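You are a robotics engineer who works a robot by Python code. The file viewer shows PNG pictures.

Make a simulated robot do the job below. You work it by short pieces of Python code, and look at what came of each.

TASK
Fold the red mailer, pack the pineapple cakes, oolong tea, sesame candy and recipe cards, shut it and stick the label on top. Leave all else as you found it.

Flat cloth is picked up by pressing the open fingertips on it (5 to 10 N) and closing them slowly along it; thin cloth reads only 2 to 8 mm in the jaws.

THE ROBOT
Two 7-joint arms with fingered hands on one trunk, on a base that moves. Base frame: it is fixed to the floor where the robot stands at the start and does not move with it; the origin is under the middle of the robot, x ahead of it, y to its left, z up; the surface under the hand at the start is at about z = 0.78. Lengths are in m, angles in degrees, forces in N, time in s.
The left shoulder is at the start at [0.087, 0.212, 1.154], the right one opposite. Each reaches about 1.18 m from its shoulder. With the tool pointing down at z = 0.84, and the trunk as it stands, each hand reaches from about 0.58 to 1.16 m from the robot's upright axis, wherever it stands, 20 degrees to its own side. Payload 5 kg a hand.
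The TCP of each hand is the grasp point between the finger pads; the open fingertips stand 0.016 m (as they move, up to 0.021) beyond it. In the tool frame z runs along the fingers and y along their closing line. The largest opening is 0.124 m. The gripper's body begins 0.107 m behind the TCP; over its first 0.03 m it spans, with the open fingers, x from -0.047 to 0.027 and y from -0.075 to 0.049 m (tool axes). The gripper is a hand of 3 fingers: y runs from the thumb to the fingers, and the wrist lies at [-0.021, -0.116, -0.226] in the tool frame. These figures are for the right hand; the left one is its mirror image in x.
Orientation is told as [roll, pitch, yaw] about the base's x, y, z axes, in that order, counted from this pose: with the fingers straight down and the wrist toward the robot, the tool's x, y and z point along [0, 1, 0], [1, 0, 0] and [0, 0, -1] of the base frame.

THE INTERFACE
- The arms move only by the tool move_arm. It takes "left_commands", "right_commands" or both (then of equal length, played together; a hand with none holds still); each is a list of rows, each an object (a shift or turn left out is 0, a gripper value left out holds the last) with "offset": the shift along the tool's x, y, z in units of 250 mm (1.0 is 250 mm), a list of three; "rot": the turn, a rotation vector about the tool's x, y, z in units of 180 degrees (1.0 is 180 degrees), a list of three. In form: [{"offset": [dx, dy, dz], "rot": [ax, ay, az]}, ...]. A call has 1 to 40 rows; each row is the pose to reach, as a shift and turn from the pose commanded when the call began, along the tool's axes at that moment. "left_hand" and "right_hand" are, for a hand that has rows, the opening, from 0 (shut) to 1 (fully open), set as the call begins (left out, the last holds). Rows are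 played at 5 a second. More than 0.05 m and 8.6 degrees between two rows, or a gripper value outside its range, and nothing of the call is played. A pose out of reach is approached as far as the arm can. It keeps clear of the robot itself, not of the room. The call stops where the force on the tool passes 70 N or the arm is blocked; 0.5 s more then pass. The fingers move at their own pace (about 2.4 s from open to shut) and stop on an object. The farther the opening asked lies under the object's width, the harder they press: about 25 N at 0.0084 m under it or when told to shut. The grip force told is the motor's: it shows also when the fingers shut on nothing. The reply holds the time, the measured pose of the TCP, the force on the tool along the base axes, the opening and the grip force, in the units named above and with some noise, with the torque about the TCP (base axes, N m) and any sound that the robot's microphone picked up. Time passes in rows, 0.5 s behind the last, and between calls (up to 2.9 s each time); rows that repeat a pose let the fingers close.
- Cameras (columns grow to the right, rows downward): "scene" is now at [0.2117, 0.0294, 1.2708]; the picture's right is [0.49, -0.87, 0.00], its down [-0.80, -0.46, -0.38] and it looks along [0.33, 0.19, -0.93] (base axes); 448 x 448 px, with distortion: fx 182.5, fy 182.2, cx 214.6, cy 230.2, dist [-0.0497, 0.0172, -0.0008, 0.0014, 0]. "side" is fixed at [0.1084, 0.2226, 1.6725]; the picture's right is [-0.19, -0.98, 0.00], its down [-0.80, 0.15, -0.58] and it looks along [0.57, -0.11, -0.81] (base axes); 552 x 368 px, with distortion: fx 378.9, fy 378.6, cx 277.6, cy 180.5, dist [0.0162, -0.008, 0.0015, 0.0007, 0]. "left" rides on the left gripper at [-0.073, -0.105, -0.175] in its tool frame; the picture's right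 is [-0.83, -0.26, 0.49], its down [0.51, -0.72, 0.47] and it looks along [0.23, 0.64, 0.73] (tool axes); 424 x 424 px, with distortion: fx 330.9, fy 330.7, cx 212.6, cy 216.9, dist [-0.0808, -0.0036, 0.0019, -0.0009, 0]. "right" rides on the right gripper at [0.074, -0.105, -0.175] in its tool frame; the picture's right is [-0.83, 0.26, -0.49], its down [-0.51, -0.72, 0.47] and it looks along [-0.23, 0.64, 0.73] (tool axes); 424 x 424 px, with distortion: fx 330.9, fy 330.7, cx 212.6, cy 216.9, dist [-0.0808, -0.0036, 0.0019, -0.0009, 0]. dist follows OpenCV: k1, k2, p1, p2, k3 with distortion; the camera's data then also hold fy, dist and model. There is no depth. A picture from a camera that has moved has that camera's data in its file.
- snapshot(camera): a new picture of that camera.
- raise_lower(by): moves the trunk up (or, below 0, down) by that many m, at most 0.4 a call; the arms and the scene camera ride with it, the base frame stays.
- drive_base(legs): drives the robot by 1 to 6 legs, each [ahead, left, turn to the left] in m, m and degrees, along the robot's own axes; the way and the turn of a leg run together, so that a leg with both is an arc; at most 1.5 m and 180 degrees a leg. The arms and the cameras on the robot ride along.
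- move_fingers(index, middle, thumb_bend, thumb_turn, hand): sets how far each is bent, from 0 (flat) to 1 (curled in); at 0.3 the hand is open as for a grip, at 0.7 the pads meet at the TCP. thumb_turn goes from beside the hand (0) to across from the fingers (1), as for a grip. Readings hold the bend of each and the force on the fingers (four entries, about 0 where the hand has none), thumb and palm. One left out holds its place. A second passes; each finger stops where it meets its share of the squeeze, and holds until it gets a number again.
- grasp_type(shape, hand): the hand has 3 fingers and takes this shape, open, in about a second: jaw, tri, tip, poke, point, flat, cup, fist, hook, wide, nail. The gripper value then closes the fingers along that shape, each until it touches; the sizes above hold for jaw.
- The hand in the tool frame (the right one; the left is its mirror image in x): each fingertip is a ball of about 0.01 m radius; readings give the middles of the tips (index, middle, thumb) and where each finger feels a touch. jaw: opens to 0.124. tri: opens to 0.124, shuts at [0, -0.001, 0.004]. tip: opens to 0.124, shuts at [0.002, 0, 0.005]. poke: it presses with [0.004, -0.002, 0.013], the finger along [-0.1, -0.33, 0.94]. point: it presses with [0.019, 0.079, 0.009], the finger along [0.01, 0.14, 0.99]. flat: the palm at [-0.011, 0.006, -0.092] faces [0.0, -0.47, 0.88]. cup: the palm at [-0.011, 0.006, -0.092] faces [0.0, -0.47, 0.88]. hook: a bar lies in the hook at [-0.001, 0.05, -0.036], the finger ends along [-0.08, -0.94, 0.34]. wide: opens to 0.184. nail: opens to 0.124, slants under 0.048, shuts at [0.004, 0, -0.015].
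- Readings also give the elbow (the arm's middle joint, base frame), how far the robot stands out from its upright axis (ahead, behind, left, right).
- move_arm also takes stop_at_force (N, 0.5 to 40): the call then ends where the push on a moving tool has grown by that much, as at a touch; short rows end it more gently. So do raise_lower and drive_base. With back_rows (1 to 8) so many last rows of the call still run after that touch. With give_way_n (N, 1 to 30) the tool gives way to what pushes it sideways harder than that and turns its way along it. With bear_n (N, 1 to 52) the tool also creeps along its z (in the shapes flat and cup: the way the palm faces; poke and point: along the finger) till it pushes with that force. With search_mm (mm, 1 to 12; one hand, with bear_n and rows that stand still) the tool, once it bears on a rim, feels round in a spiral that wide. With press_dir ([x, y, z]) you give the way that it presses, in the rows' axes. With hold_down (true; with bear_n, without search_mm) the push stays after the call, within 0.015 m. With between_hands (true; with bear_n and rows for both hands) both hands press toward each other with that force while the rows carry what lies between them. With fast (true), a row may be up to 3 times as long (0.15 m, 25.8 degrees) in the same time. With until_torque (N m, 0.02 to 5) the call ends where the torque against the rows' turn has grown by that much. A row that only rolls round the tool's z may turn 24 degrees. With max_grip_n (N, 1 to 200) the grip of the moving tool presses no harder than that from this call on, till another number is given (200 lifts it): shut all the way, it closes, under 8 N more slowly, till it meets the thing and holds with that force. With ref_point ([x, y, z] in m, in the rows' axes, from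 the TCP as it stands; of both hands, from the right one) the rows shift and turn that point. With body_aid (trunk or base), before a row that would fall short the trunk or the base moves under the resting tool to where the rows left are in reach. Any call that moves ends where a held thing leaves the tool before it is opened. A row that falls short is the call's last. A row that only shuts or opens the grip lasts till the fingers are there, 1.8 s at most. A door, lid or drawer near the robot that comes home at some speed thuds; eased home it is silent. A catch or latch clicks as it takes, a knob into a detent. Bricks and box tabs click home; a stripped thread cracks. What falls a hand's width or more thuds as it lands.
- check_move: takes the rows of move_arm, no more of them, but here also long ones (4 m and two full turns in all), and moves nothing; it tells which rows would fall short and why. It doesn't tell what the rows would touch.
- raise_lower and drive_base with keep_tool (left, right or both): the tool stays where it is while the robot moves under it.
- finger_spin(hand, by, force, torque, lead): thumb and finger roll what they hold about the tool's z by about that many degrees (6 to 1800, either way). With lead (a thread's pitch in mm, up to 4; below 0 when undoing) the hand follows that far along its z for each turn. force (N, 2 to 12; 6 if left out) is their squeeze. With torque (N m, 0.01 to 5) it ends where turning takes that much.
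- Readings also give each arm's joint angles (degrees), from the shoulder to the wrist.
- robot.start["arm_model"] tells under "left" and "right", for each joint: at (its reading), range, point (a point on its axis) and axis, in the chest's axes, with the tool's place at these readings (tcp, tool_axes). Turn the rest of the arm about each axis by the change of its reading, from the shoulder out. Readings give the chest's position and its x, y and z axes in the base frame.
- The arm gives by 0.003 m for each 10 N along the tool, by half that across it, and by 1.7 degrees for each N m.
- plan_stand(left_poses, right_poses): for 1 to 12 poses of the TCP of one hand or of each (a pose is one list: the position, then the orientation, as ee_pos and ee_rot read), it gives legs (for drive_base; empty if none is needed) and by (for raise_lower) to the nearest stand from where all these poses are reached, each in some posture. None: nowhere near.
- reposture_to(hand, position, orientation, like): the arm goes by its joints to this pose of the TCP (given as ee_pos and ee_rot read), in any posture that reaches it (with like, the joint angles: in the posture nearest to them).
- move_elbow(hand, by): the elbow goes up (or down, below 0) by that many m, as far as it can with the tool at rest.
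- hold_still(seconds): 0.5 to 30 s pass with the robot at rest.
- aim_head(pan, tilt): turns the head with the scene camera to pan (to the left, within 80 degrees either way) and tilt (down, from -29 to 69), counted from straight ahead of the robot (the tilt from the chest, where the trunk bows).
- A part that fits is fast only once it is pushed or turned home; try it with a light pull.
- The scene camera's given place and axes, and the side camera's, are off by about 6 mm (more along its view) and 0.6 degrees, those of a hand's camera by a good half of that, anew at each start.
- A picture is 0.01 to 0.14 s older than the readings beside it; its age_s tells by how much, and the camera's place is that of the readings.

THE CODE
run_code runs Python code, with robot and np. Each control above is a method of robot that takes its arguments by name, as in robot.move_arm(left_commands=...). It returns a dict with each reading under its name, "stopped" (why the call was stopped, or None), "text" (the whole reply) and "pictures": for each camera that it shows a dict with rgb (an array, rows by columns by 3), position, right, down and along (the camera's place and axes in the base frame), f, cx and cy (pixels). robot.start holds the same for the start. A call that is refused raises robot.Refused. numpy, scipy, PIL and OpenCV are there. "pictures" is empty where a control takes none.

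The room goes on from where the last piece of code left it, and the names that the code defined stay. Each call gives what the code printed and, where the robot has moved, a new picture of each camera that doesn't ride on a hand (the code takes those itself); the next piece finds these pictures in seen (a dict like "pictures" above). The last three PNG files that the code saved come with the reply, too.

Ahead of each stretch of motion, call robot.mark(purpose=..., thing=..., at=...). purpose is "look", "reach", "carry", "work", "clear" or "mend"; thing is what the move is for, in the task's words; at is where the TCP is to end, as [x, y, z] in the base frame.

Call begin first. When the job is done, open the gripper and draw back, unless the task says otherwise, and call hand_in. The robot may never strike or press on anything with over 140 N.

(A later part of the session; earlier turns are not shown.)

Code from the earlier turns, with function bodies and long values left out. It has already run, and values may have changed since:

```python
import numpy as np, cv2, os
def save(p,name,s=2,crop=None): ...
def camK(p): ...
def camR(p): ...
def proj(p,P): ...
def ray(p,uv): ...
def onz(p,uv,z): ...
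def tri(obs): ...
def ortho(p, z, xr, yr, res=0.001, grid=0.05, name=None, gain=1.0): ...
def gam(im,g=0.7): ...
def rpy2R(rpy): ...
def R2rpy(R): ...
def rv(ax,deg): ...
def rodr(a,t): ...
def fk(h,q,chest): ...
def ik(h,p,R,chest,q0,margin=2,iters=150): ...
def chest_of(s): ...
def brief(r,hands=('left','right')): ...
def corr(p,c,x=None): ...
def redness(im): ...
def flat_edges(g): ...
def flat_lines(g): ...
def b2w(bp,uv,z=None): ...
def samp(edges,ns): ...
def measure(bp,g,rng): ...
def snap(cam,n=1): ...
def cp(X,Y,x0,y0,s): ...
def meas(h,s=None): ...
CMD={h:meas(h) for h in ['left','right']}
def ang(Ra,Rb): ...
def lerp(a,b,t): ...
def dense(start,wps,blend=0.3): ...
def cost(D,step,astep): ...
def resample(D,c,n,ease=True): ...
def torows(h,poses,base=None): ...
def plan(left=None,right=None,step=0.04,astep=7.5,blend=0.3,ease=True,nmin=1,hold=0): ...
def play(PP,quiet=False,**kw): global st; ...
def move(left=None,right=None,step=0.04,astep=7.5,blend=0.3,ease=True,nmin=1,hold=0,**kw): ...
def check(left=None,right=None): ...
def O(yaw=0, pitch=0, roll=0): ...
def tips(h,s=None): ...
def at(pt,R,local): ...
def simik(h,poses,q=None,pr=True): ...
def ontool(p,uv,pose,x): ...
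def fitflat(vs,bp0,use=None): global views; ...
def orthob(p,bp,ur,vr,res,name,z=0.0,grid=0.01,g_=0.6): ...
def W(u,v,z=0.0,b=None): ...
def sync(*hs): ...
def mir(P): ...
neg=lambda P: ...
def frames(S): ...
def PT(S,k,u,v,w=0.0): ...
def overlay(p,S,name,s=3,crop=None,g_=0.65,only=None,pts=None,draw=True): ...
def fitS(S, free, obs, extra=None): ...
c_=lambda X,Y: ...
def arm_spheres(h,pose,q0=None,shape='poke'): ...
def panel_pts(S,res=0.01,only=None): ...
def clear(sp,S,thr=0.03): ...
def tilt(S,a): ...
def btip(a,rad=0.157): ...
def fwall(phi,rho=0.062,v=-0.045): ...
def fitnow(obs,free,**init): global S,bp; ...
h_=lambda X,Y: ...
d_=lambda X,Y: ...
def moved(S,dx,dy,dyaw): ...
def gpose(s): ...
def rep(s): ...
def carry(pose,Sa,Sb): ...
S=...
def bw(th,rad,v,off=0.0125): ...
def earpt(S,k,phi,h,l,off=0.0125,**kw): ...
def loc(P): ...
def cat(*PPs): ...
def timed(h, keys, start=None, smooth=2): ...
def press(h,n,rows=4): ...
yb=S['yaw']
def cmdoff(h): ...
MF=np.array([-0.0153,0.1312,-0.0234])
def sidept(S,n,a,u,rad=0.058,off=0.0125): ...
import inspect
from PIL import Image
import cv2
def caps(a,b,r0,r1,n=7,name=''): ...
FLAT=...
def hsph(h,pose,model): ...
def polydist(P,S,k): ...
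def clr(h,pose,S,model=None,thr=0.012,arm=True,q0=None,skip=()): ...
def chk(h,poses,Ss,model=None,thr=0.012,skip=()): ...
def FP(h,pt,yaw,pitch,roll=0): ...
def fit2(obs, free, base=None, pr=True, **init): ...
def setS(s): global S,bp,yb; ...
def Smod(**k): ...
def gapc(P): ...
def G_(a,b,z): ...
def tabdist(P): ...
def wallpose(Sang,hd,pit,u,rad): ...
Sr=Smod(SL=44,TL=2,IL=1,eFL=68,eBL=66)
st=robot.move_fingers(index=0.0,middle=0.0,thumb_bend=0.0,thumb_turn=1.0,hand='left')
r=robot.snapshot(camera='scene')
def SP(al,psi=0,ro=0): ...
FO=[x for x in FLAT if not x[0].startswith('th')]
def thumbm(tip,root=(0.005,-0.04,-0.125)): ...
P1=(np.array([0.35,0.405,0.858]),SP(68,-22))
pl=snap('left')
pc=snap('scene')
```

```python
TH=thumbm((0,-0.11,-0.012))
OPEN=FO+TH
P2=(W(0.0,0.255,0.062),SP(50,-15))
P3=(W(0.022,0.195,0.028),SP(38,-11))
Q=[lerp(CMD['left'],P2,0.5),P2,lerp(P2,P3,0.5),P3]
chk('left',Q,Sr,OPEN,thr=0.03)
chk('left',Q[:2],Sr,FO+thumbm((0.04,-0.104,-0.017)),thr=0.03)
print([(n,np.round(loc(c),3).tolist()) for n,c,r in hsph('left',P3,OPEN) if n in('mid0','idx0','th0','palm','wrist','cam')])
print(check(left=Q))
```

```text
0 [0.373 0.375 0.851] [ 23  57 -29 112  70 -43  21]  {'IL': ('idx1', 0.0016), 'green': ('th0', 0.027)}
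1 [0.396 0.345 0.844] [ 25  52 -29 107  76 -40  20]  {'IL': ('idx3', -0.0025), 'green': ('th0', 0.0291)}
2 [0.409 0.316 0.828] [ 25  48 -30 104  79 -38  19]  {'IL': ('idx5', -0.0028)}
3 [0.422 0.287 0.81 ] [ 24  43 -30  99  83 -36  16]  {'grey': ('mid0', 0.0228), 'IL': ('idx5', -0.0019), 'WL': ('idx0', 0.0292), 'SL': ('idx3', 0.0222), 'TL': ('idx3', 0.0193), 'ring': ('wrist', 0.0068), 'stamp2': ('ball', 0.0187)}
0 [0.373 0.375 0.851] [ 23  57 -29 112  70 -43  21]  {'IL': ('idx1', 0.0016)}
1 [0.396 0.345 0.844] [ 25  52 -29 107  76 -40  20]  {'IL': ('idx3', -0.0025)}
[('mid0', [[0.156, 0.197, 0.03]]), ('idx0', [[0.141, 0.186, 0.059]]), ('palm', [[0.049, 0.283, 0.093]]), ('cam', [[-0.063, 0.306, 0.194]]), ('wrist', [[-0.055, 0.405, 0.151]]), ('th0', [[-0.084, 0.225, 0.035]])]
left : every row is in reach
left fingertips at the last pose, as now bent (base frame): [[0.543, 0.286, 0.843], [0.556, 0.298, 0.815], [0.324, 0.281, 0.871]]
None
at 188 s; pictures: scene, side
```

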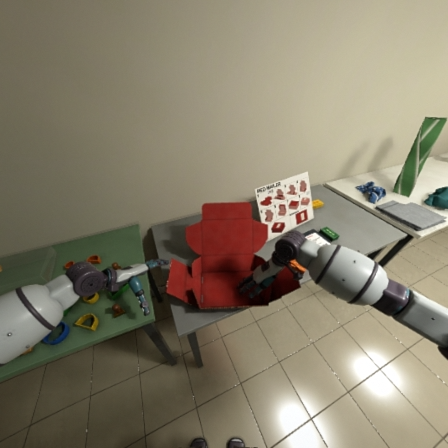

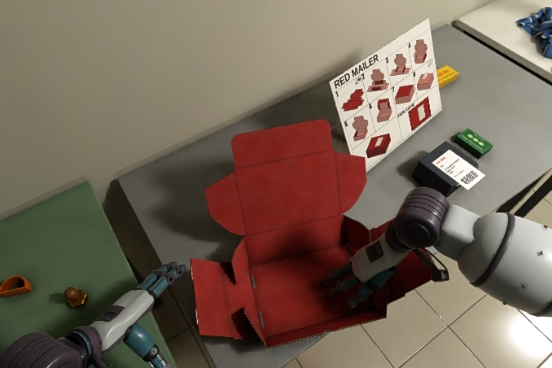

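```python
st=robot.grasp_type(shape='wide',hand='left')
print(st['left_fingertips'],st['left_bend'],st['left_shape'])
def chain(pts,rs,name,step=0.006):
    out=[]
    for i in range(len(pts)-1):
        n=max(2,int(np.linalg.norm(np.array(pts[i+1])-np.array(pts[i]))/step)+1)
        out+=caps(pts[i],pts[i+1],rs[i],rs[i+1],n,name+'%d_'%i)
    return out
BODY=[x for x in FLAT if x[0] in('palm','b1','b3','cam','wrist')]
WIDE=chain([(-0.016,0.106,-0.019),(-0.016,0.098,-0.062),(-0.016,0.049,-0.081)],[0.010,0.012,0.014],'mid')+chain([(0.012,0.102,-0.022),(0.014,0.09,-0.064),(0.016,0.04,-0.086)],[0.010,0.012,0.014],'idx')+chain([(0,-0.104,-0.019),(0.002,-0.075,-0.07),(0.005,-0.04,-0.125)],[0.011,0.015,0.022],'th')+BODY
P2=(W(0.005,0.268,0.052),SP(52,-16))
P3=(W(0.04,0.215,0.03),SP(43,-12))
Q=[lerp(CMD['left'],P2,0.5),P2,lerp(P2,P3,0.5),P3]
chk('left',Q,Sr,WIDE,thr=0.03)
```

```text
[[-0.0084, 0.1016, -0.0193], [0.0148, 0.1041, -0.0179], [-0.0053, -0.1034, -0.0191]] [0.14, 0.15, 0.0, 1.0] wide
0 [0.375 0.382 0.846] [ 24  57 -29 111  71 -43  20]  {'IL': ('idx0_4', 0.0128), 'green': ('th0_0', 0.0283)}
1 [0.401 0.359 0.834] [ 25  52 -30 106  77 -41  17]  {'IL': ('idx1_2', 0.0143), 'green': ('th0_0', 0.0189)}
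2 [0.419 0.333 0.824] [ 26  48 -30 102  78 -40  17]  {'IL': ('idx1_6', 0.0085)}
3 [0.438 0.308 0.812] [ 27  44 -31  99  80 -38  17]  {'grey': ('mid0_0', 0.0238), 'IL': ('idx1_9', 0.0066), 'ring': ('wrist', 0.0157), 'stamp2': ('ball', 0.0247)}
at 189 s; pictures: scene, side
```

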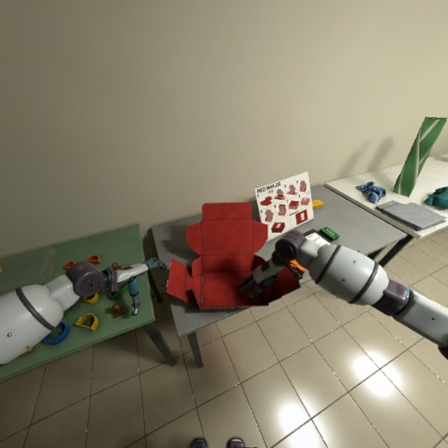

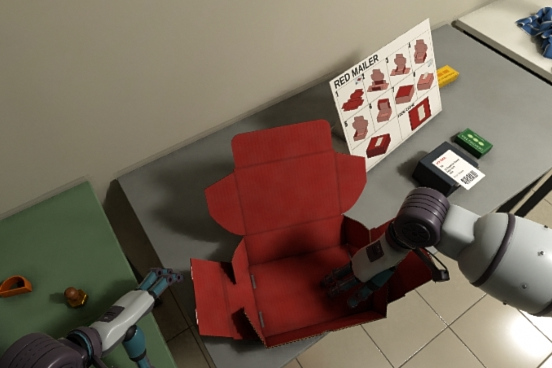

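```python
play({'left':timed('left',[(6,P2),(11,P3)])})
print(st['left_fingertips'],st['left_bend'],st.get('right_still pressing with'))
ps=snap('side'); pl=snap('left'); pc=snap('scene')
def hdraw(p,h,model,name,s,crop,Sx=None,g_=0.6):
    x0,y0,x1,y1=crop
    im=cv2.resize(np.ascontiguousarray(gam(p['rgb'],g_)[y0:y1,x0:x1]),(0,0),fx=s,fy=s,interpolation=cv2.INTER_CUBIC)
    for n,c,r in hsph(h,meas(h),model):
        uv=np.ravel(proj(p,c)); dpt=(c-np.array(p['position']))@np.array(p['along'])
        cv2.circle(im,(int((uv[0]+0.5-x0)*s),int((uv[1]+0.5-y0)*s)),2,(255,255,0),-1)
        if n.endswith('_0') or n in('palm','b1','wrist'): cv2.circle(im,(int((uv[0]+0.5-x0)*s),int((uv[1]+0.5-y0)*s)),int(r*p['f']/dpt*s),(255,255,0),1,cv2.LINE_AA)
    Image.fromarray(im).save(name)
hdraw(ps,'left',WIDE,'a.png',7,(90,220,270,368))
hdraw(pc,'left',WIDE,'c.png',9,(100,230,220,340))
overlay(pl,Sr,'b.png',s=2)
```

```text
t 192.1 stopped: None
left pos [0.4386, 0.3085, 0.815] rot [-47.1, 0.0, -8.6] F [0.5, -0.1, 0.5] T [0.01, 0.0, -0.03] gap 0.1829 gf 0.0 ff [0.0, 0.0, 0.0, 0.0, 0.0, 0.1] 
   q [27.2, 44.0, -30.4, 98.6, 79.6, -38.4, 16.8] elbow [-0.0481, 0.6826, 1.0]
  >> left joints allow a turn about the tool's z of: [170.0, -160.0]
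[[-0.0076, 0.1017, -0.0194], [0.0153, 0.1008, -0.018], [0.0004, -0.1031, -0.0194]] [0.14, 0.16, 0.0, 1.0] 14
at 192 s; pictures: scene, side, a.png, c.png, b.png
```

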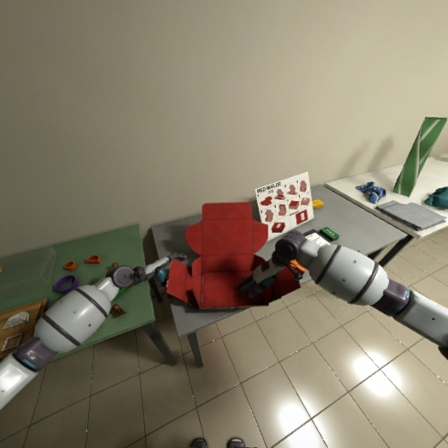

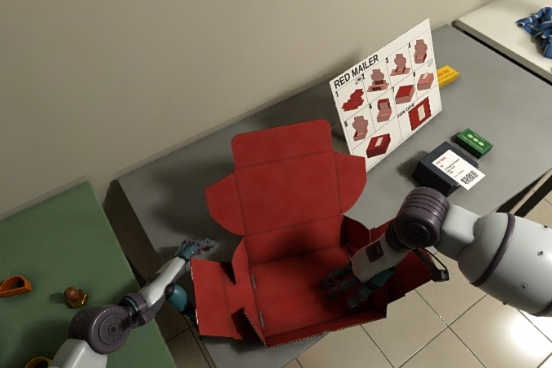

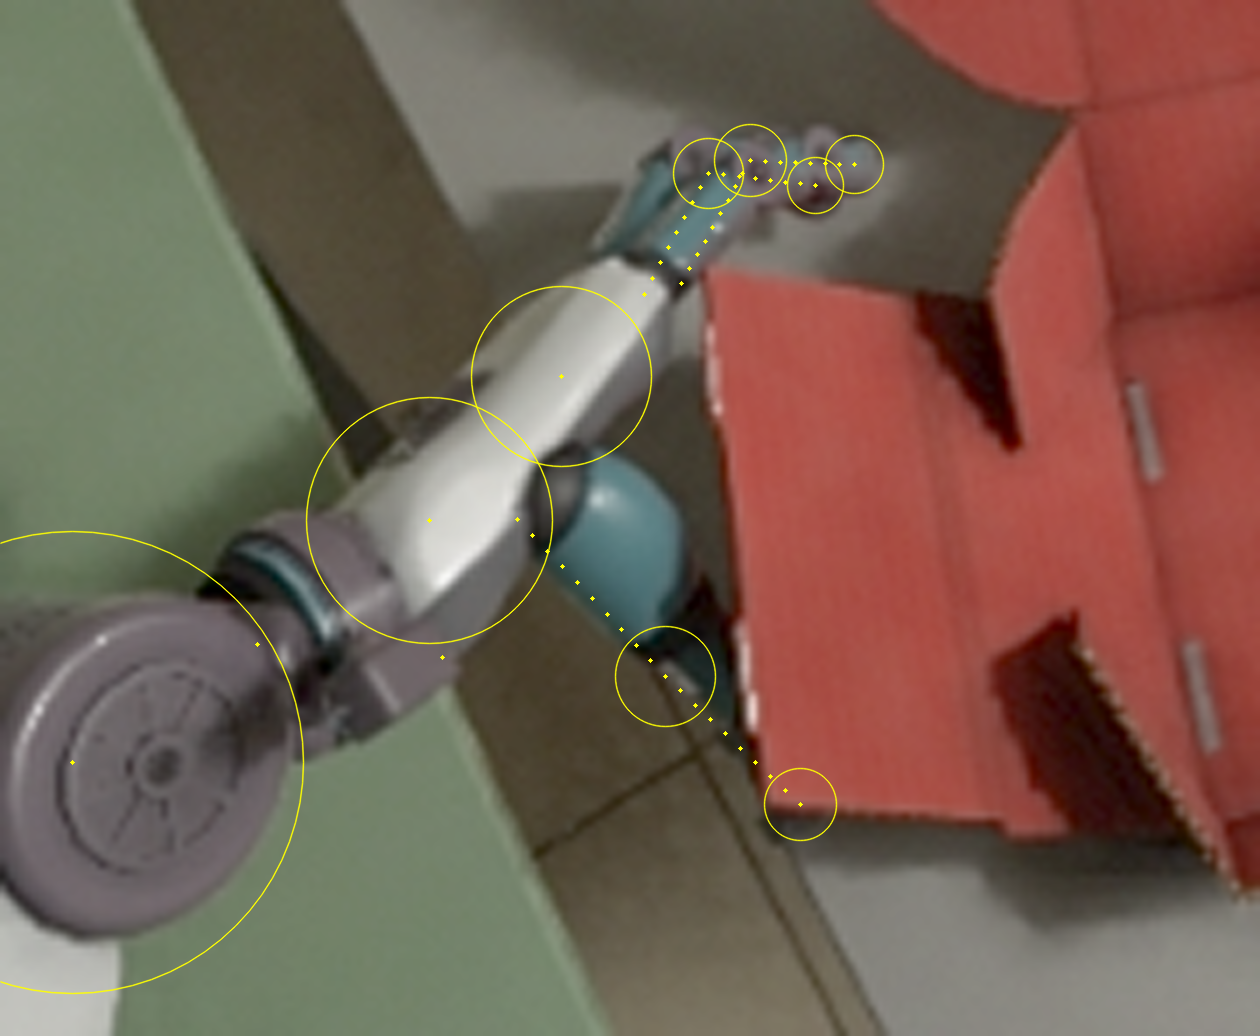

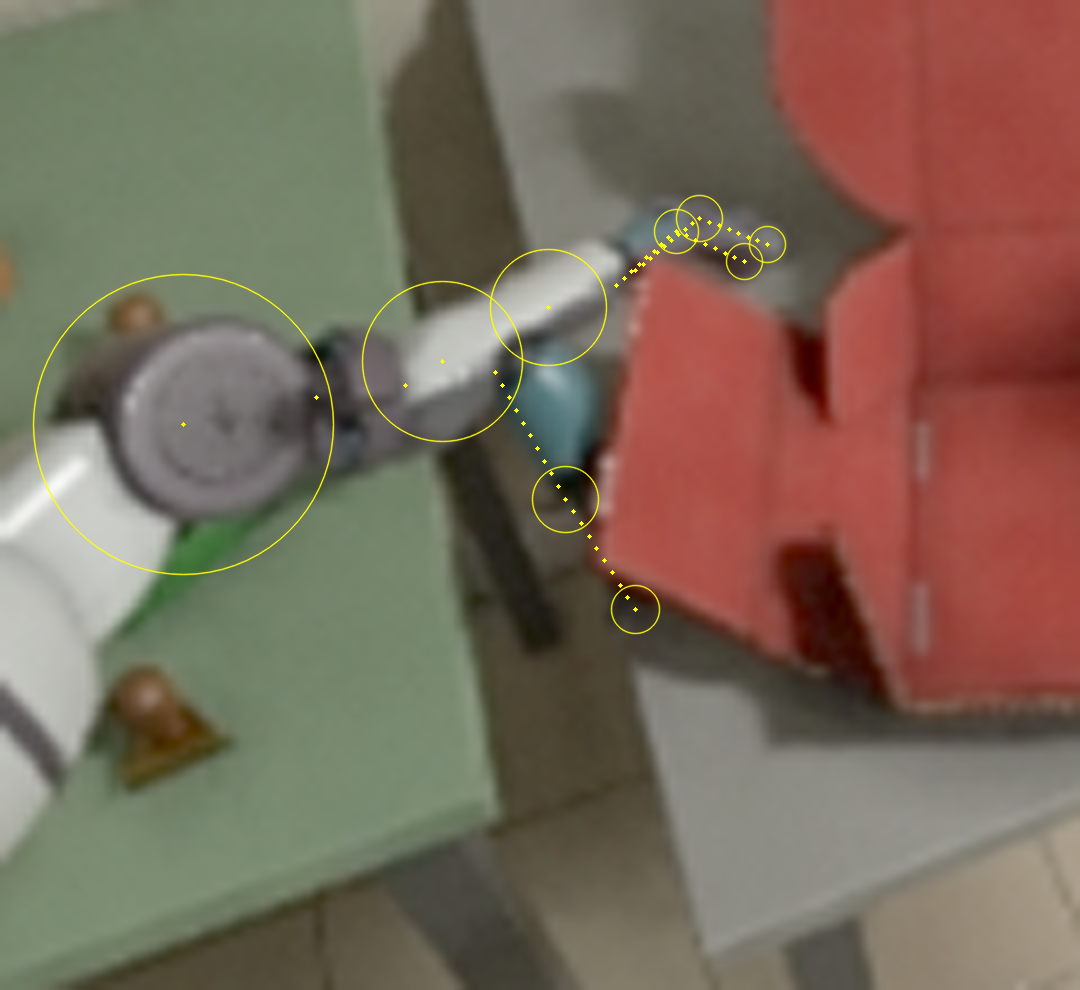

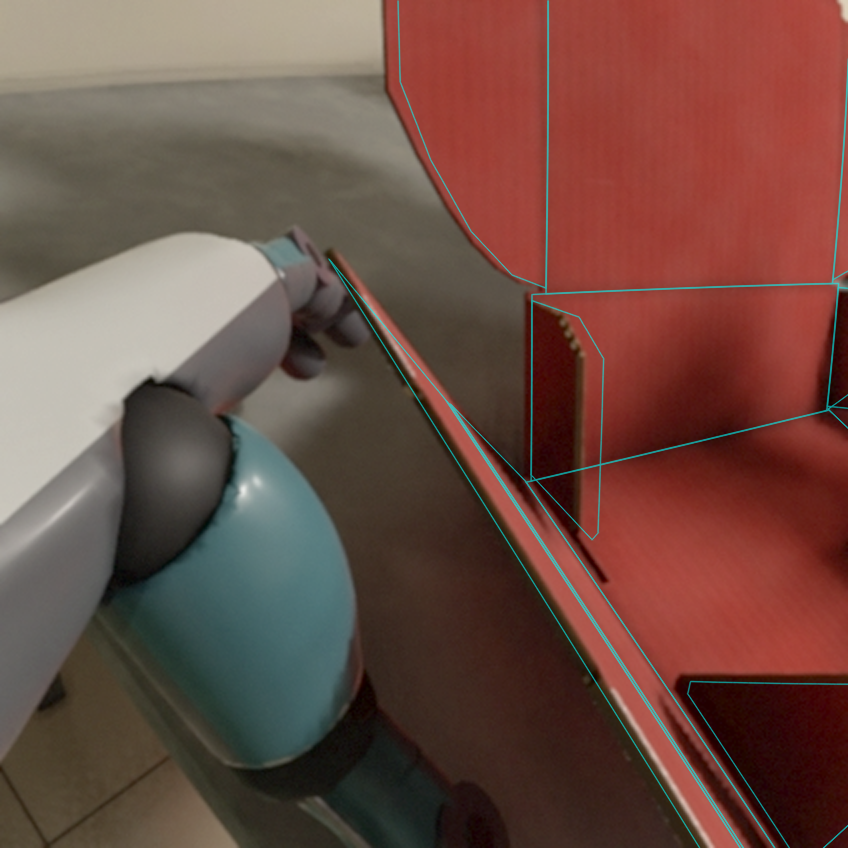

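```python
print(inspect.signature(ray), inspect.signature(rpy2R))
pm,Rm=meas('left')
def rayL(px):
    d=np.ravel(ray(pl,px)); return Rm.T@(np.array(pl['position'])-pm), Rm.T@d/np.linalg.norm(d)
def rayS(px,pos,rot):
    R=rpy2R(rot); d=np.ravel(ray(ps,px)); return R.T@(np.array(ps['position'])-np.array(pos)), R.T@d/np.linalg.norm(d)
def meet(rs):
    A=sum(np.eye(3)-np.outer(d,d) for o,d in rs); b=sum((np.eye(3)-np.outer(d,d))@o for o,d in rs)
    x=np.linalg.solve(A,b); return np.round(x,4),[round(float(np.linalg.norm(np.cross(x-o,d))),4) for o,d in rs]
print(np.round(rpy2R(st['left_ee_rot'])-Rm,3).max())
A_=([0.3785,0.3085,0.8852],[0.5,-8.4,-84.5]); B_=([0.3438,0.3387,0.8084],[0.3,-0.2,-87.5])
print('root',meet([rayL(h_(180,490)),rayS(d_(190,808),*A_),rayS(d_(195,935),*B_)]))
print('mcp',meet([rayL(h_(325,318)),rayS(d_(313,827),*A_),rayS(d_(312,962),*B_)]))
print('ip',meet([rayL(h_(392,262)),rayS(d_(405,830),*A_),rayS(d_(393,975),*B_)]))
print('tip',meet([rayL(h_(418,226)),rayS(d_(462,834),*A_),rayS(d_(438,980),*B_)]))
o,d=rayL(h_(255,375)); print('mid metacarpal ray',[np.round(o+d*t,3) for t in (0.13,0.14,0.15)])
```

```text
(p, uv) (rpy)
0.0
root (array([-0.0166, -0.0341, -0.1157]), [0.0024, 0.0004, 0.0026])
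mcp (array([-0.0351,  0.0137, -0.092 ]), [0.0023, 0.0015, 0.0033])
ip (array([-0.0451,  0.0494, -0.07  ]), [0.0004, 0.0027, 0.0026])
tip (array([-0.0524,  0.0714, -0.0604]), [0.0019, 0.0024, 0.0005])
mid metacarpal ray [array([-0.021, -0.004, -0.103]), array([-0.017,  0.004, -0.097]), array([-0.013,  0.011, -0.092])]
at 192 s; pictures: none, as the robot has not moved
```

```python
Cp=(st['left_ee_pos'],st['left_ee_rot'])
c7=lambda X,Y: cp(X,Y,90,220,7)
def rayC(p,px):
    d=np.ravel(ray(p,px)); return Rm.T@(np.array(p['position'])-pm), Rm.T@d/np.linalg.norm(d)
print('root',meet([rayL(h_(170,490)),rayC(ps,c7(570,497))]))
print('mcp',meet([rayL(h_(305,745)),rayC(ps,c7(685,640)),rayC(pc,cp(572,478,100,230,9))]))
print('ip',meet([rayL(h_(440,850)),rayC(ps,c7(755,735))]))
print('idx pip',meet([rayL(h_(305,268)),rayC(ps,c7(752,165))]))
print('idx dip',meet([rayL(h_(325,298)),rayC(ps,c7(815,150))]))
print('idx mcp',meet([rayL(h_(262,270)),rayC(ps,c7(668,275))]))
for px in [(752,165),(815,150),(668,275)]:
    o,d=rayC(ps,c7(*px)); t=(-0.012-o[0])/d[0]; print(np.round(o+d*t,4))
```

```text
root (array([-0.0107, -0.0321, -0.1133]), [0.0012, 0.0012])
mcp (array([ 0.0061, -0.0597, -0.0646]), [0.0021, 0.0046, 0.003])
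ip (array([ 0.0016, -0.0822, -0.0346]), [0.0036, 0.0036])
idx pip (array([-0.0144,  0.088 , -0.0619]), [0.0013, 0.0013])
idx dip (array([-0.0065,  0.1059, -0.0343]), [0.0, 0.0])
idx mcp (array([-0.0218,  0.0385, -0.0951]), [0.0011, 0.0011])
[-0.012   0.0897 -0.0618]
[-0.012   0.1026 -0.0379]
[-0.012   0.0433 -0.0885]
at 192 s; pictures: none, as the robot has not moved
```

```python
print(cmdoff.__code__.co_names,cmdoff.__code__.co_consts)
import dis,io
b=io.StringIO(); dis.dis(cmdoff,file=b); print('\n'.join(l for l in b.getvalue().splitlines() if 'STORE' in l or 'RETURN' in l))
FLAT=[x for x in FLAT if not x[0].startswith('th') and x[0] not in('palm','b1')]+chain([(0.0512,0.0694,-0.0578),(0.045,0.049,-0.070),(0.035,0.0137,-0.092),(0.026,-0.01,-0.104),(0.0166,-0.034,-0.116)],[0.010,0.012,0.0135,0.018,0.016],'th')
# palm slab: spheres of r=0.016 whose underside lies in the palm plane
pn=np.array([0,-0.47,0.88]); pe=np.array([0,0.88,0.47])
PALM=[('palm',np.array([x,0.006,-0.092])+pe*s-pn*0.014,0.014) for x in np.arange(-0.023,0.0161,0.0065) for s in np.arange(-0.05,0.031,0.008)]
BODY=PALM+[('b1',np.array([-0.012,-0.04,-0.148]),0.028),('b3',np.array([-0.018,-0.08,-0.185]),0.035),('cam',np.array([0.074,-0.105,-0.175]),0.022),('wrist',np.array([-0.021,-0.116,-0.226]),0.052)]
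FLAT=[x for x in FLAT if x[0][:2] in('th','mi','id')]+BODY
WI=np.array([0.0076,0.1017,-0.0194]); WT=np.array([0,-0.1031,-0.0194])
WIDE=chain([(-0.0153,0.1008,-0.018),(-0.0155,0.106,-0.037),(-0.0155,0.095,-0.063),(-0.016,0.049,-0.085)],[0.010,0.0115,0.0125,0.014],'mid')+chain([tuple(WI),(0.009,0.103,-0.037),(0.013,0.089,-0.062),(0.018,0.043,-0.089)],[0.010,0.0115,0.0125,0.014],'idx')+chain([tuple(WT),(0,-0.083,-0.038),(0,-0.060,-0.065),(0.006,-0.046,-0.09),(0.012,-0.033,-0.114)],[0.010,0.012,0.0135,0.018,0.016],'th')+BODY
mL=np.array([-1,1,1])
def span(ui,vi,hi,psi,ht,al):
    # index tip at (ui,vi,hi), thumb tip at height ht
    ro=np.degrees(np.arcsin(((hi-ht)-0.0076*np.cos(np.radians(al)))/0.2048))
    R=SP(al,psi,ro); return at(W(ui,vi,hi),R,WI*mL)
def show(h,P,model,names=('idx0_0','mid0_0','th0_0','wrist')):
    return {n:np.round(np.ravel(loc(c)),3).tolist() for n,c,r in hsph(h,P,model) if n in names}
SA=[span(0.139,0.16,0.046,-12,0.032,40),span(0.137,0.117,0.043,-12,0.028,37),span(0.118,0.117,0.043,-11,0.022,36),span(0.100,0.118,0.043,-8,0.017,35),span(0.100,0.122,0.043,-2.5,0.015,35),span(0.102,0.122,0.05,-2.5,0.052,35)]
SS=[Smod(SL=55,TL=2,IL=1),Smod(SL=70,TL=3,IL=1),Smod(SL=74,TL=3,IL=1,B=70,eBL=80),Smod(SL=80,TL=3,IL=1,B=89,eBL=88,eFL=80),Smod(SL=88,TL=3,IL=1,B=89,eBL=90,eFL=88),Smod(SL=90,TL=3,IL=1,B=87,F=84,eBL=90,eFL=90)]
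for P in SA: print(show('left',P,WIDE))
chk('left',SA,SS,WIDE,thr=0.012)
```

```text
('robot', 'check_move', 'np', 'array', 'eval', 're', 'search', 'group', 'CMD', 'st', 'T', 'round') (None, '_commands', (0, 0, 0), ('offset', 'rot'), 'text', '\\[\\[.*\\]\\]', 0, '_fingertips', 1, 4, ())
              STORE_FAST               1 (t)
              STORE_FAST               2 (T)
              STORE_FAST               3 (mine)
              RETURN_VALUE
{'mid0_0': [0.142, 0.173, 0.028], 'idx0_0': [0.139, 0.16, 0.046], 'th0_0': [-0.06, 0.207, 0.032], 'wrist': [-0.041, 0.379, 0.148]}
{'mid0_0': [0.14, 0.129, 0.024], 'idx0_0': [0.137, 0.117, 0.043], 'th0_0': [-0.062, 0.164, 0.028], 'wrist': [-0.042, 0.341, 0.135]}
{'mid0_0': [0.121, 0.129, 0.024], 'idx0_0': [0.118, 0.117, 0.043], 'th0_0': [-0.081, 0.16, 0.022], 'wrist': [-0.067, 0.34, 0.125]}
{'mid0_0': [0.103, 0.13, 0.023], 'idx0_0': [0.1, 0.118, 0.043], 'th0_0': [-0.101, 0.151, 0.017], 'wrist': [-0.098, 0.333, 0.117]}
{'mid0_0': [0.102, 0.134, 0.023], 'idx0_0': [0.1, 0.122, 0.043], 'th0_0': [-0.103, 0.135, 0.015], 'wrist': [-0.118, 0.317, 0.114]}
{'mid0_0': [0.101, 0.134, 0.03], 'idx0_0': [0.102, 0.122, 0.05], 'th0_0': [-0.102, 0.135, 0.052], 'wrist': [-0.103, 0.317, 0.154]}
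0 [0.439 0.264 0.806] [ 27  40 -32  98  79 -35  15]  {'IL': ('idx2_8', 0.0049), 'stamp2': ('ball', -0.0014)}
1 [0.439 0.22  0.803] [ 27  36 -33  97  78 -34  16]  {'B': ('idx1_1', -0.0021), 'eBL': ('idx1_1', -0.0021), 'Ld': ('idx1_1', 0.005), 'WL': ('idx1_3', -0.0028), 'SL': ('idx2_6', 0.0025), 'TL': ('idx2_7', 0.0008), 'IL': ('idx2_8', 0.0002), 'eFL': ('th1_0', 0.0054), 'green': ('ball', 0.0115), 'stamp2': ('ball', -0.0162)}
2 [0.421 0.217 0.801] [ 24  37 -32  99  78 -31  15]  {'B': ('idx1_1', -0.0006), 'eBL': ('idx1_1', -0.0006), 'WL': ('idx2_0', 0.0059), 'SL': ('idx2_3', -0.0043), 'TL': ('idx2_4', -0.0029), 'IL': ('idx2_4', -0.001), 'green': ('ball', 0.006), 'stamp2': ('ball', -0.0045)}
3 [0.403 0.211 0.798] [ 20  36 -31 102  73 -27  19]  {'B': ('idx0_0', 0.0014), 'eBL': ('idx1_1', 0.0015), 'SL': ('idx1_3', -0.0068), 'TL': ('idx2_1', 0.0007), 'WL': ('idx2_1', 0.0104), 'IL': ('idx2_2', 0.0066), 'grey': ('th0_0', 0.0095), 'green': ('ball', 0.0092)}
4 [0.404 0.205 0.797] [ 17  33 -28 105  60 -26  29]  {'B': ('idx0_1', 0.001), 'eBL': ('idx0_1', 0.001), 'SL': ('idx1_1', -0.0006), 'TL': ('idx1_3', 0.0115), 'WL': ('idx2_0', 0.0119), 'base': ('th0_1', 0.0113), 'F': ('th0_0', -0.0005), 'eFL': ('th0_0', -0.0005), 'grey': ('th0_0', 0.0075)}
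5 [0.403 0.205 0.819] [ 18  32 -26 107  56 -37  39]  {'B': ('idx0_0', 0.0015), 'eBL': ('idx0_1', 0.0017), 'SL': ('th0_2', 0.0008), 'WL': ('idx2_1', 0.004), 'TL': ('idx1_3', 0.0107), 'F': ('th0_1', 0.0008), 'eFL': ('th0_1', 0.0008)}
at 192 s; pictures: none, as the robot has not moved
```

```python
from scipy.spatial.transform import Rotation as Rot
def HR(h,yaw,pitch,roll):
    sg=1 if h=='right' else -1
    return O(yaw,pitch)@Rot.from_rotvec(pe*np.radians(roll)*sg).as_matrix()
print((HR('right',90,0,12)@np.array([1,0,0]))[2])
def eardist(P,Sx,ks=('eFR','eBR','F','B','SR','IR','WR','Ld')):
    sp=hsph('right',P,FLAT); out={}
    for k in ks:
        d=[(polydist(c,Sx,k)-r,n) for n,c,r in sp]; m=min(d); out[k]=(round(float(m[0]),4),m[1])
    return out
Sup=Smod(F=85,B=86,eFR=87,eBR=87,SL=90,eFL=90,eBL=90,TL=2,IL=1)
for ut,yw in ((0.024,86),(0.028,84)):
  for ro in (8,12,16):
    for pit in (-8,-5):
        P=at(W(ut,-0.02,0.0095),HR('right',yb+yw,pit,ro),MF)
        print(ut,yw,ro,pit,eardist(P,Sup,('eFR','eBR','F','IR','WR')))
P=at(W(0.026,-0.02,0.0095),HR('right',yb+85,-20,12),MF)
for th in (60,70,78,86,92): print(th,eardist(P,Smod(F=th,B=th,eFR=88,eBR=88),('eFR','eBR','F','IR','WR')))
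```

```text
0.1829685931851361
0.024 86 8 -8 {'eFR': (0.0064, 'th2_0'), 'eBR': (0.0072, 'palm'), 'F': (0.0353, 'th0_0'), 'IR': (0.0491, 'th3_4'), 'WR': (0.0387, 'wrist')}
0.024 86 8 -5 {'eFR': (-0.0006, 'th2_0'), 'eBR': (0.0009, 'palm'), 'F': (0.0349, 'th0_0'), 'IR': (0.0386, 'b3'), 'WR': (0.0433, 'wrist')}
0.024 86 12 -8 {'eFR': (0.0097, 'th2_1'), 'eBR': (0.0062, 'palm'), 'F': (0.0367, 'th0_0'), 'IR': (0.0511, 'th3_4'), 'WR': (0.0355, 'wrist')}
0.024 86 12 -5 {'eFR': (0.0029, 'th1_7'), 'eBR': (-0.0001, 'palm'), 'F': (0.0363, 'th0_0'), 'IR': (0.0378, 'b3'), 'WR': (0.0405, 'wrist')}
0.024 86 16 -8 {'eFR': (0.0129, 'th2_1'), 'eBR': (0.0052, 'palm'), 'F': (0.0384, 'th0_0'), 'IR': (0.0502, 'b3'), 'WR': (0.0326, 'wrist')}
0.024 86 16 -5 {'eFR': (0.0063, 'th2_1'), 'eBR': (-0.0012, 'palm'), 'F': (0.038, 'th0_0'), 'IR': (0.0368, 'b3'), 'WR': (0.0379, 'wrist')}
0.028 84 8 -8 {'eFR': (0.0072, 'th2_1'), 'eBR': (0.007, 'palm'), 'F': (0.0377, 'th0_0'), 'IR': (0.0502, 'th3_4'), 'WR': (0.0417, 'wrist')}
0.028 84 8 -5 {'eFR': (0.0004, 'th2_1'), 'eBR': (0.0007, 'palm'), 'F': (0.0372, 'th0_0'), 'IR': (0.0387, 'b3'), 'WR': (0.0465, 'wrist')}
0.028 84 12 -8 {'eFR': (0.0104, 'th2_1'), 'eBR': (0.006, 'palm'), 'F': (0.0392, 'th0_0'), 'IR': (0.0513, 'b3'), 'WR': (0.0385, 'wrist')}
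0.028 84 12 -5 {'eFR': (0.0036, 'th2_1'), 'eBR': (-0.0003, 'palm'), 'F': (0.0387, 'th0_0'), 'IR': (0.0379, 'b3'), 'WR': (0.0436, 'wrist')}
0.028 84 16 -8 {'eFR': (0.0137, 'th2_1'), 'eBR': (0.005, 'palm'), 'F': (0.041, 'th0_0'), 'IR': (0.0502, 'b3'), 'WR': (0.0356, 'wrist')}
0.028 84 16 -5 {'eFR': (0.0068, 'th2_1'), 'eBR': (-0.0014, 'palm'), 'F': (0.0405, 'th0_0'), 'IR': (0.0369, 'b3'), 'WR': (0.0411, 'wrist')}
60 {'eFR': (0.0304, 'th2_2'), 'eBR': (0.0258, 'palm'), 'F': (0.0637, 'th0_0'), 'IR': (0.0912, 'th3_4'), 'WR': (0.0924, 'palm')}
70 {'eFR': (0.0314, 'th2_2'), 'eBR': (0.0267, 'palm'), 'F': (0.0556, 'th0_0'), 'IR': (0.0912, 'th3_4'), 'WR': (0.0786, 'palm')}
78 {'eFR': (0.0352, 'th2_1'), 'eBR': (0.0293, 'palm'), 'F': (0.0477, 'th0_0'), 'IR': (0.0912, 'th3_4'), 'WR': (0.0658, 'wrist')}
86 {'eFR': (0.0381, 'th2_1'), 'eBR': (0.0318, 'palm'), 'F': (0.0386, 'th0_0'), 'IR': (0.0912, 'th3_4'), 'WR': (0.038, 'wrist')}
92 {'eFR': (0.0415, 'th1_5'), 'eBR': (0.0349, 'palm'), 'F': (0.0311, 'th0_0'), 'IR': (0.0912, 'th3_4'), 'WR': (0.0151, 'b3')}
at 192 s; pictures: none, as the robot has not moved
```

```python
import re
def truecmd(h,R=None):
    t=robot.check_move(**{h+'_commands':[{'offset':[0,0,0],'rot':[0,0,0]}]})['text']
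    T=np.array(eval(re.search(r'\[\[.*\]\]',t).group(0))); L=np.array(st[h+'_fingertips'])
    if R is None:
        R=Rot.align_vectors(T-T.mean(0),L-L.mean(0))[0].as_matrix()
    return (T-L@R.T).mean(0),R
Rc=O(3.657+80,-26)
pc_,Rf=truecmd('right'); print(ang(Rf,Rc),pc_,truecmd('right',Rc)[0],meas('right')[0])
CMD['right']=truecmd('right',Rc)
print(loc(CMD['right'][0]+Rc@MF))
RA=HR('right',yb+84.5,-19,9)
tip0=CMD['right'][0]+Rc@MF
k0=at(np.array([tip0[0],tip0[1]-0.002,0.7825+0.016]),Rc,MF)
k1=at(W(0.022,-0.024,0.02),lerp(k0,(k0[0],RA),0.8)[1],MF)
k2=at(W(0.027,-0.021,0.0085),RA,MF)
robot.mark(purpose='reach',thing='base of the red mailer, to hold it',at=list(map(float,k2[0])))
play({'right':timed('right',[(3,k0),(6,k1),(9,k2)],smooth=1)})
press('right',18,rows=4)
print(loc(tips('right')))
st=robot.move_elbow(hand='left',by=0.12); brief(st,('left',)); print(st.get('right_still pressing with'),st['right_ft_force'])
ps=snap('side'); overlay(ps,Sr,'a.png',s=4,crop=(130,100,460,368))
```

```text
0.6028195385258792 [ 0.37578675 -0.07995256  0.81262862] [ 0.37570928 -0.08002293  0.81204765] [ 0.3789 -0.0754  0.8185]
[[-0.007 -0.045 -0.007]]
t 195.1 stopped: None
right pos [0.4065, -0.0561, 0.8153] rot [6.7, 19.5, 83.5] F [0.2, -0.6, 0.5] T [0.09, -0.02, 0.05] gap 0.1191 gf 0.1 ff [0.0, 0.5, 0.0, 0.1, 0.0, 0.0] 
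   q [54.5, 43.9, -54.0, 97.2, 71.9, -81.1, -39.3] elbow [0.103, -0.3716, 1.0733]
  >> right joints allow a turn about the tool's z of: [120.0, -150.0]
t 196.4 stopped: None
right pos [0.405, -0.0545, 0.8052] rot [6.3, 16.8, 83.2] F [-0.7, -4.4, 13.1] T [1.48, -0.38, -0.01] gap 0.1191 gf 0.1 ff [0.1, 12.2, 0.0, 0.1, 0.0, 0.0] 
   q [53.1, 44.2, -53.1, 96.6, 73.0, -78.6, -41.1] elbow [0.0916, -0.3732, 1.073]
  >> right joints allow a turn about the tool's z of: [120.0, -150.0]
[[-0.005 -0.022  0.02 ]
 [ 0.026 -0.016  0.007]
 [-0.042 -0.054  0.063]]
t 198.3 stopped: None
left pos [0.4385, 0.308, 0.8147] rot [-46.9, 0.1, -8.6] F [-1.1, 0.4, 0.4] T [0.0, 0.01, 0.02] gap 0.1829 gf 0.0 ff [0.0, 0.0, 0.1, 0.1, 0.0, 0.1] 
   q [52.7, 57.6, -70.4, 98.5, 95.6, -15.8, 18.9] elbow [0.0291, 0.751, 1.1248]
18 [-2.4, -4.8, 16.7]
at 198 s; pictures: scene, side, a.png
```

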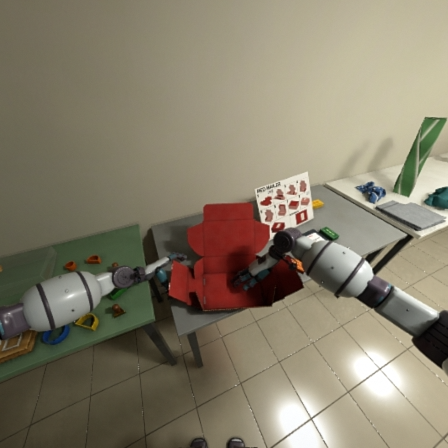

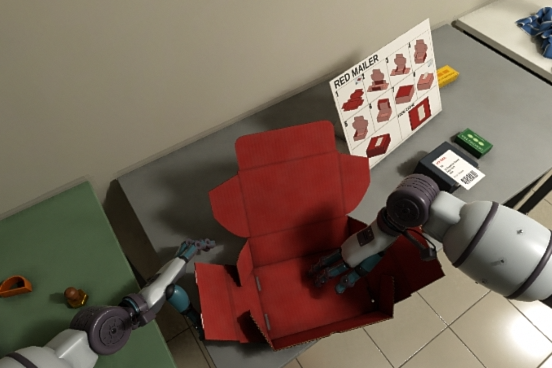

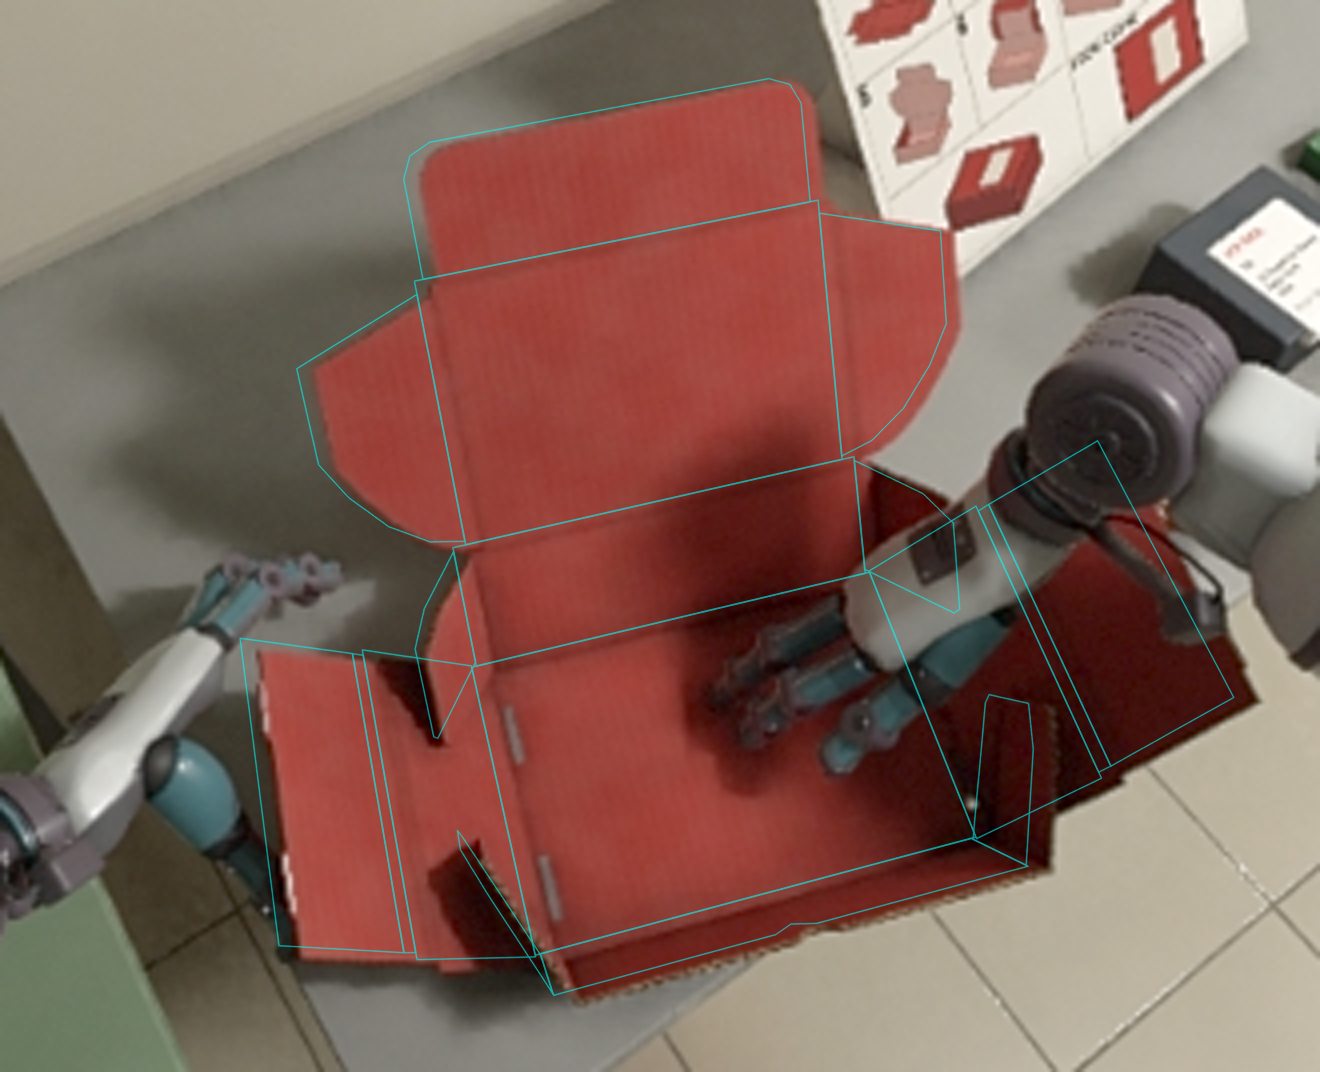

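```python
pl=snap('left'); pr=snap('right')
obs=[(ps,d_(1051,871),'F',-0.1696,-0.1273),(ps,d_(313,375),'WL',0.305,0.1935),(ps,d_(953,232),'WR',0.305,-0.1935),(ps,d_(514,734),'base',0.0465,0.1235),(ps,d_(551,888),'base',-0.0465,0.1235),(ps,d_(576,1002),'F',-0.1696,0.1273),(ps,d_(1125,781),'SR',-0.0875,-0.2145),(ps,d_(1259,702),'IR',-0.081,-0.3015),(ps,d_(258,648),'IL',0.081,0.3015),(ps,d_(300,960),'IL',-0.081,0.3015),(ps,d_(441,972),'SL',-0.0875,0.2145),(ps,d_(444,745),'eBL',0.092,0.207)]
setS(fit2(obs,['x','y','yaw','F','B','SR','IR','SL','IL','eBL'],base=Sr))
overlay(ps,S,'a.png',s=4,crop=(130,100,460,368)); overlay(pl,S,'b.png',s=2); overlay(pr,S,'c.png',s=2)
print(loc(tips('right')),loc(tips('left')))
SA=[span(0.143,0.16,0.044,-12,0.032,42),span(0.141,0.117,0.039,-12,0.027,39),span(0.12,0.117,0.041,-11,0.022,38),span(0.100,0.118,0.043,-8,0.017,37),span(0.100,0.122,0.043,-2.5,0.015,36),span(0.102,0.122,0.05,-2.5,0.052,35)]
SS=[Smod(SL=55,TL=2,IL=1),Smod(SL=70,TL=3,IL=1),Smod(SL=74,TL=3,IL=1,B=70,eBL=80),Smod(SL=80,TL=3,IL=1,B=89,eBL=88,eFL=80),Smod(SL=88,TL=3,IL=1,B=89,eBL=90,eFL=88),Smod(SL=90,TL=3,IL=1,B=87,F=84,eBL=90,eFL=90)]
chk('left',SA,SS,WIDE,thr=0.02,skip=('SL','TL','IL','eBL','eFL','base'))
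```

```text
{'x': 0.4038, 'y': 0.0806, 'yaw': 3.5594, 'F': 63.4726, 'B': 53.8695, 'SR': 42.1488, 'IR': 1.4417, 'SL': 44.2841, 'IL': -0.4367, 'eBL': 61.716} res [-0.0, -0.4, -0.1, -0.1, 0.1, 0.2, -0.1, -0.1, -0.0, 0.1, 0.3, 0.3, -0.1, 0.5, 0.0, -0.0, -0.2, 0.4, 0.3, -0.2, -0.2, -0.4, 0.0, -0.1]
[[ 0.002 -0.011  0.02 ]
 [ 0.035 -0.006  0.008]
 [-0.036 -0.043  0.062]] [[ 0.15   0.212  0.051]
 [ 0.152  0.227  0.033]
 [-0.05   0.261  0.046]]
0 [0.435 0.255 0.805] [ 54  54 -74  99  80 -11  34]  {'grey': ('mid0_0', 0.0185), 'WL': ('idx1_2', 0.018)}
1 [0.436 0.211 0.8  ] [ 53  50 -73  98  75 -11  39]  {'grey': ('mid0_0', 0.0128), 'B': ('idx1_2', 0.0004), 'Ld': ('idx1_1', 0.0066), 'WL': ('idx1_4', -0.0025), 'stamp2': ('ball', 0.0147)}
2 [0.415 0.207 0.799] [ 47  50 -69 101  66 -10  45]  {'B': ('idx1_1', 0.0009), 'grey': ('th0_0', 0.0145), 'Ld': ('idx1_2', 0.0126), 'WL': ('idx1_4', 0.0054), 'stamp2': ('ball', 0.0125)}
3 [0.396 0.201 0.798] [ 35  48 -56 104  52 -12  52]  {'B': ('idx1_1', 0.0011), 'grey': ('th0_0', 0.0095), 'Ld': ('idx1_2', 0.0168), 'WL': ('idx2_1', 0.0088), 'F': ('th0_0', 0.0128), 'stamp2': ('ball', 0.0186)}
4 [0.397 0.196 0.797] [ 25  42 -44 106  41 -17  57]  {'B': ('idx0_1', 0.0009), 'grey': ('th0_0', 0.0075), 'Ld': ('idx1_2', 0.0195), 'WL': ('idx1_4', 0.0111), 'F': ('th0_0', -0.0002)}
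5 [0.396 0.195 0.819] [ 28  44 -45 108  47 -24  61]  {'B': ('idx0_0', 0.0015), 'Ld': ('idx1_1', 0.0158), 'WL': ('idx2_1', 0.004), 'F': ('th0_1', 0.0008)}
at 198 s; pictures: a.png, b.png, c.png
```

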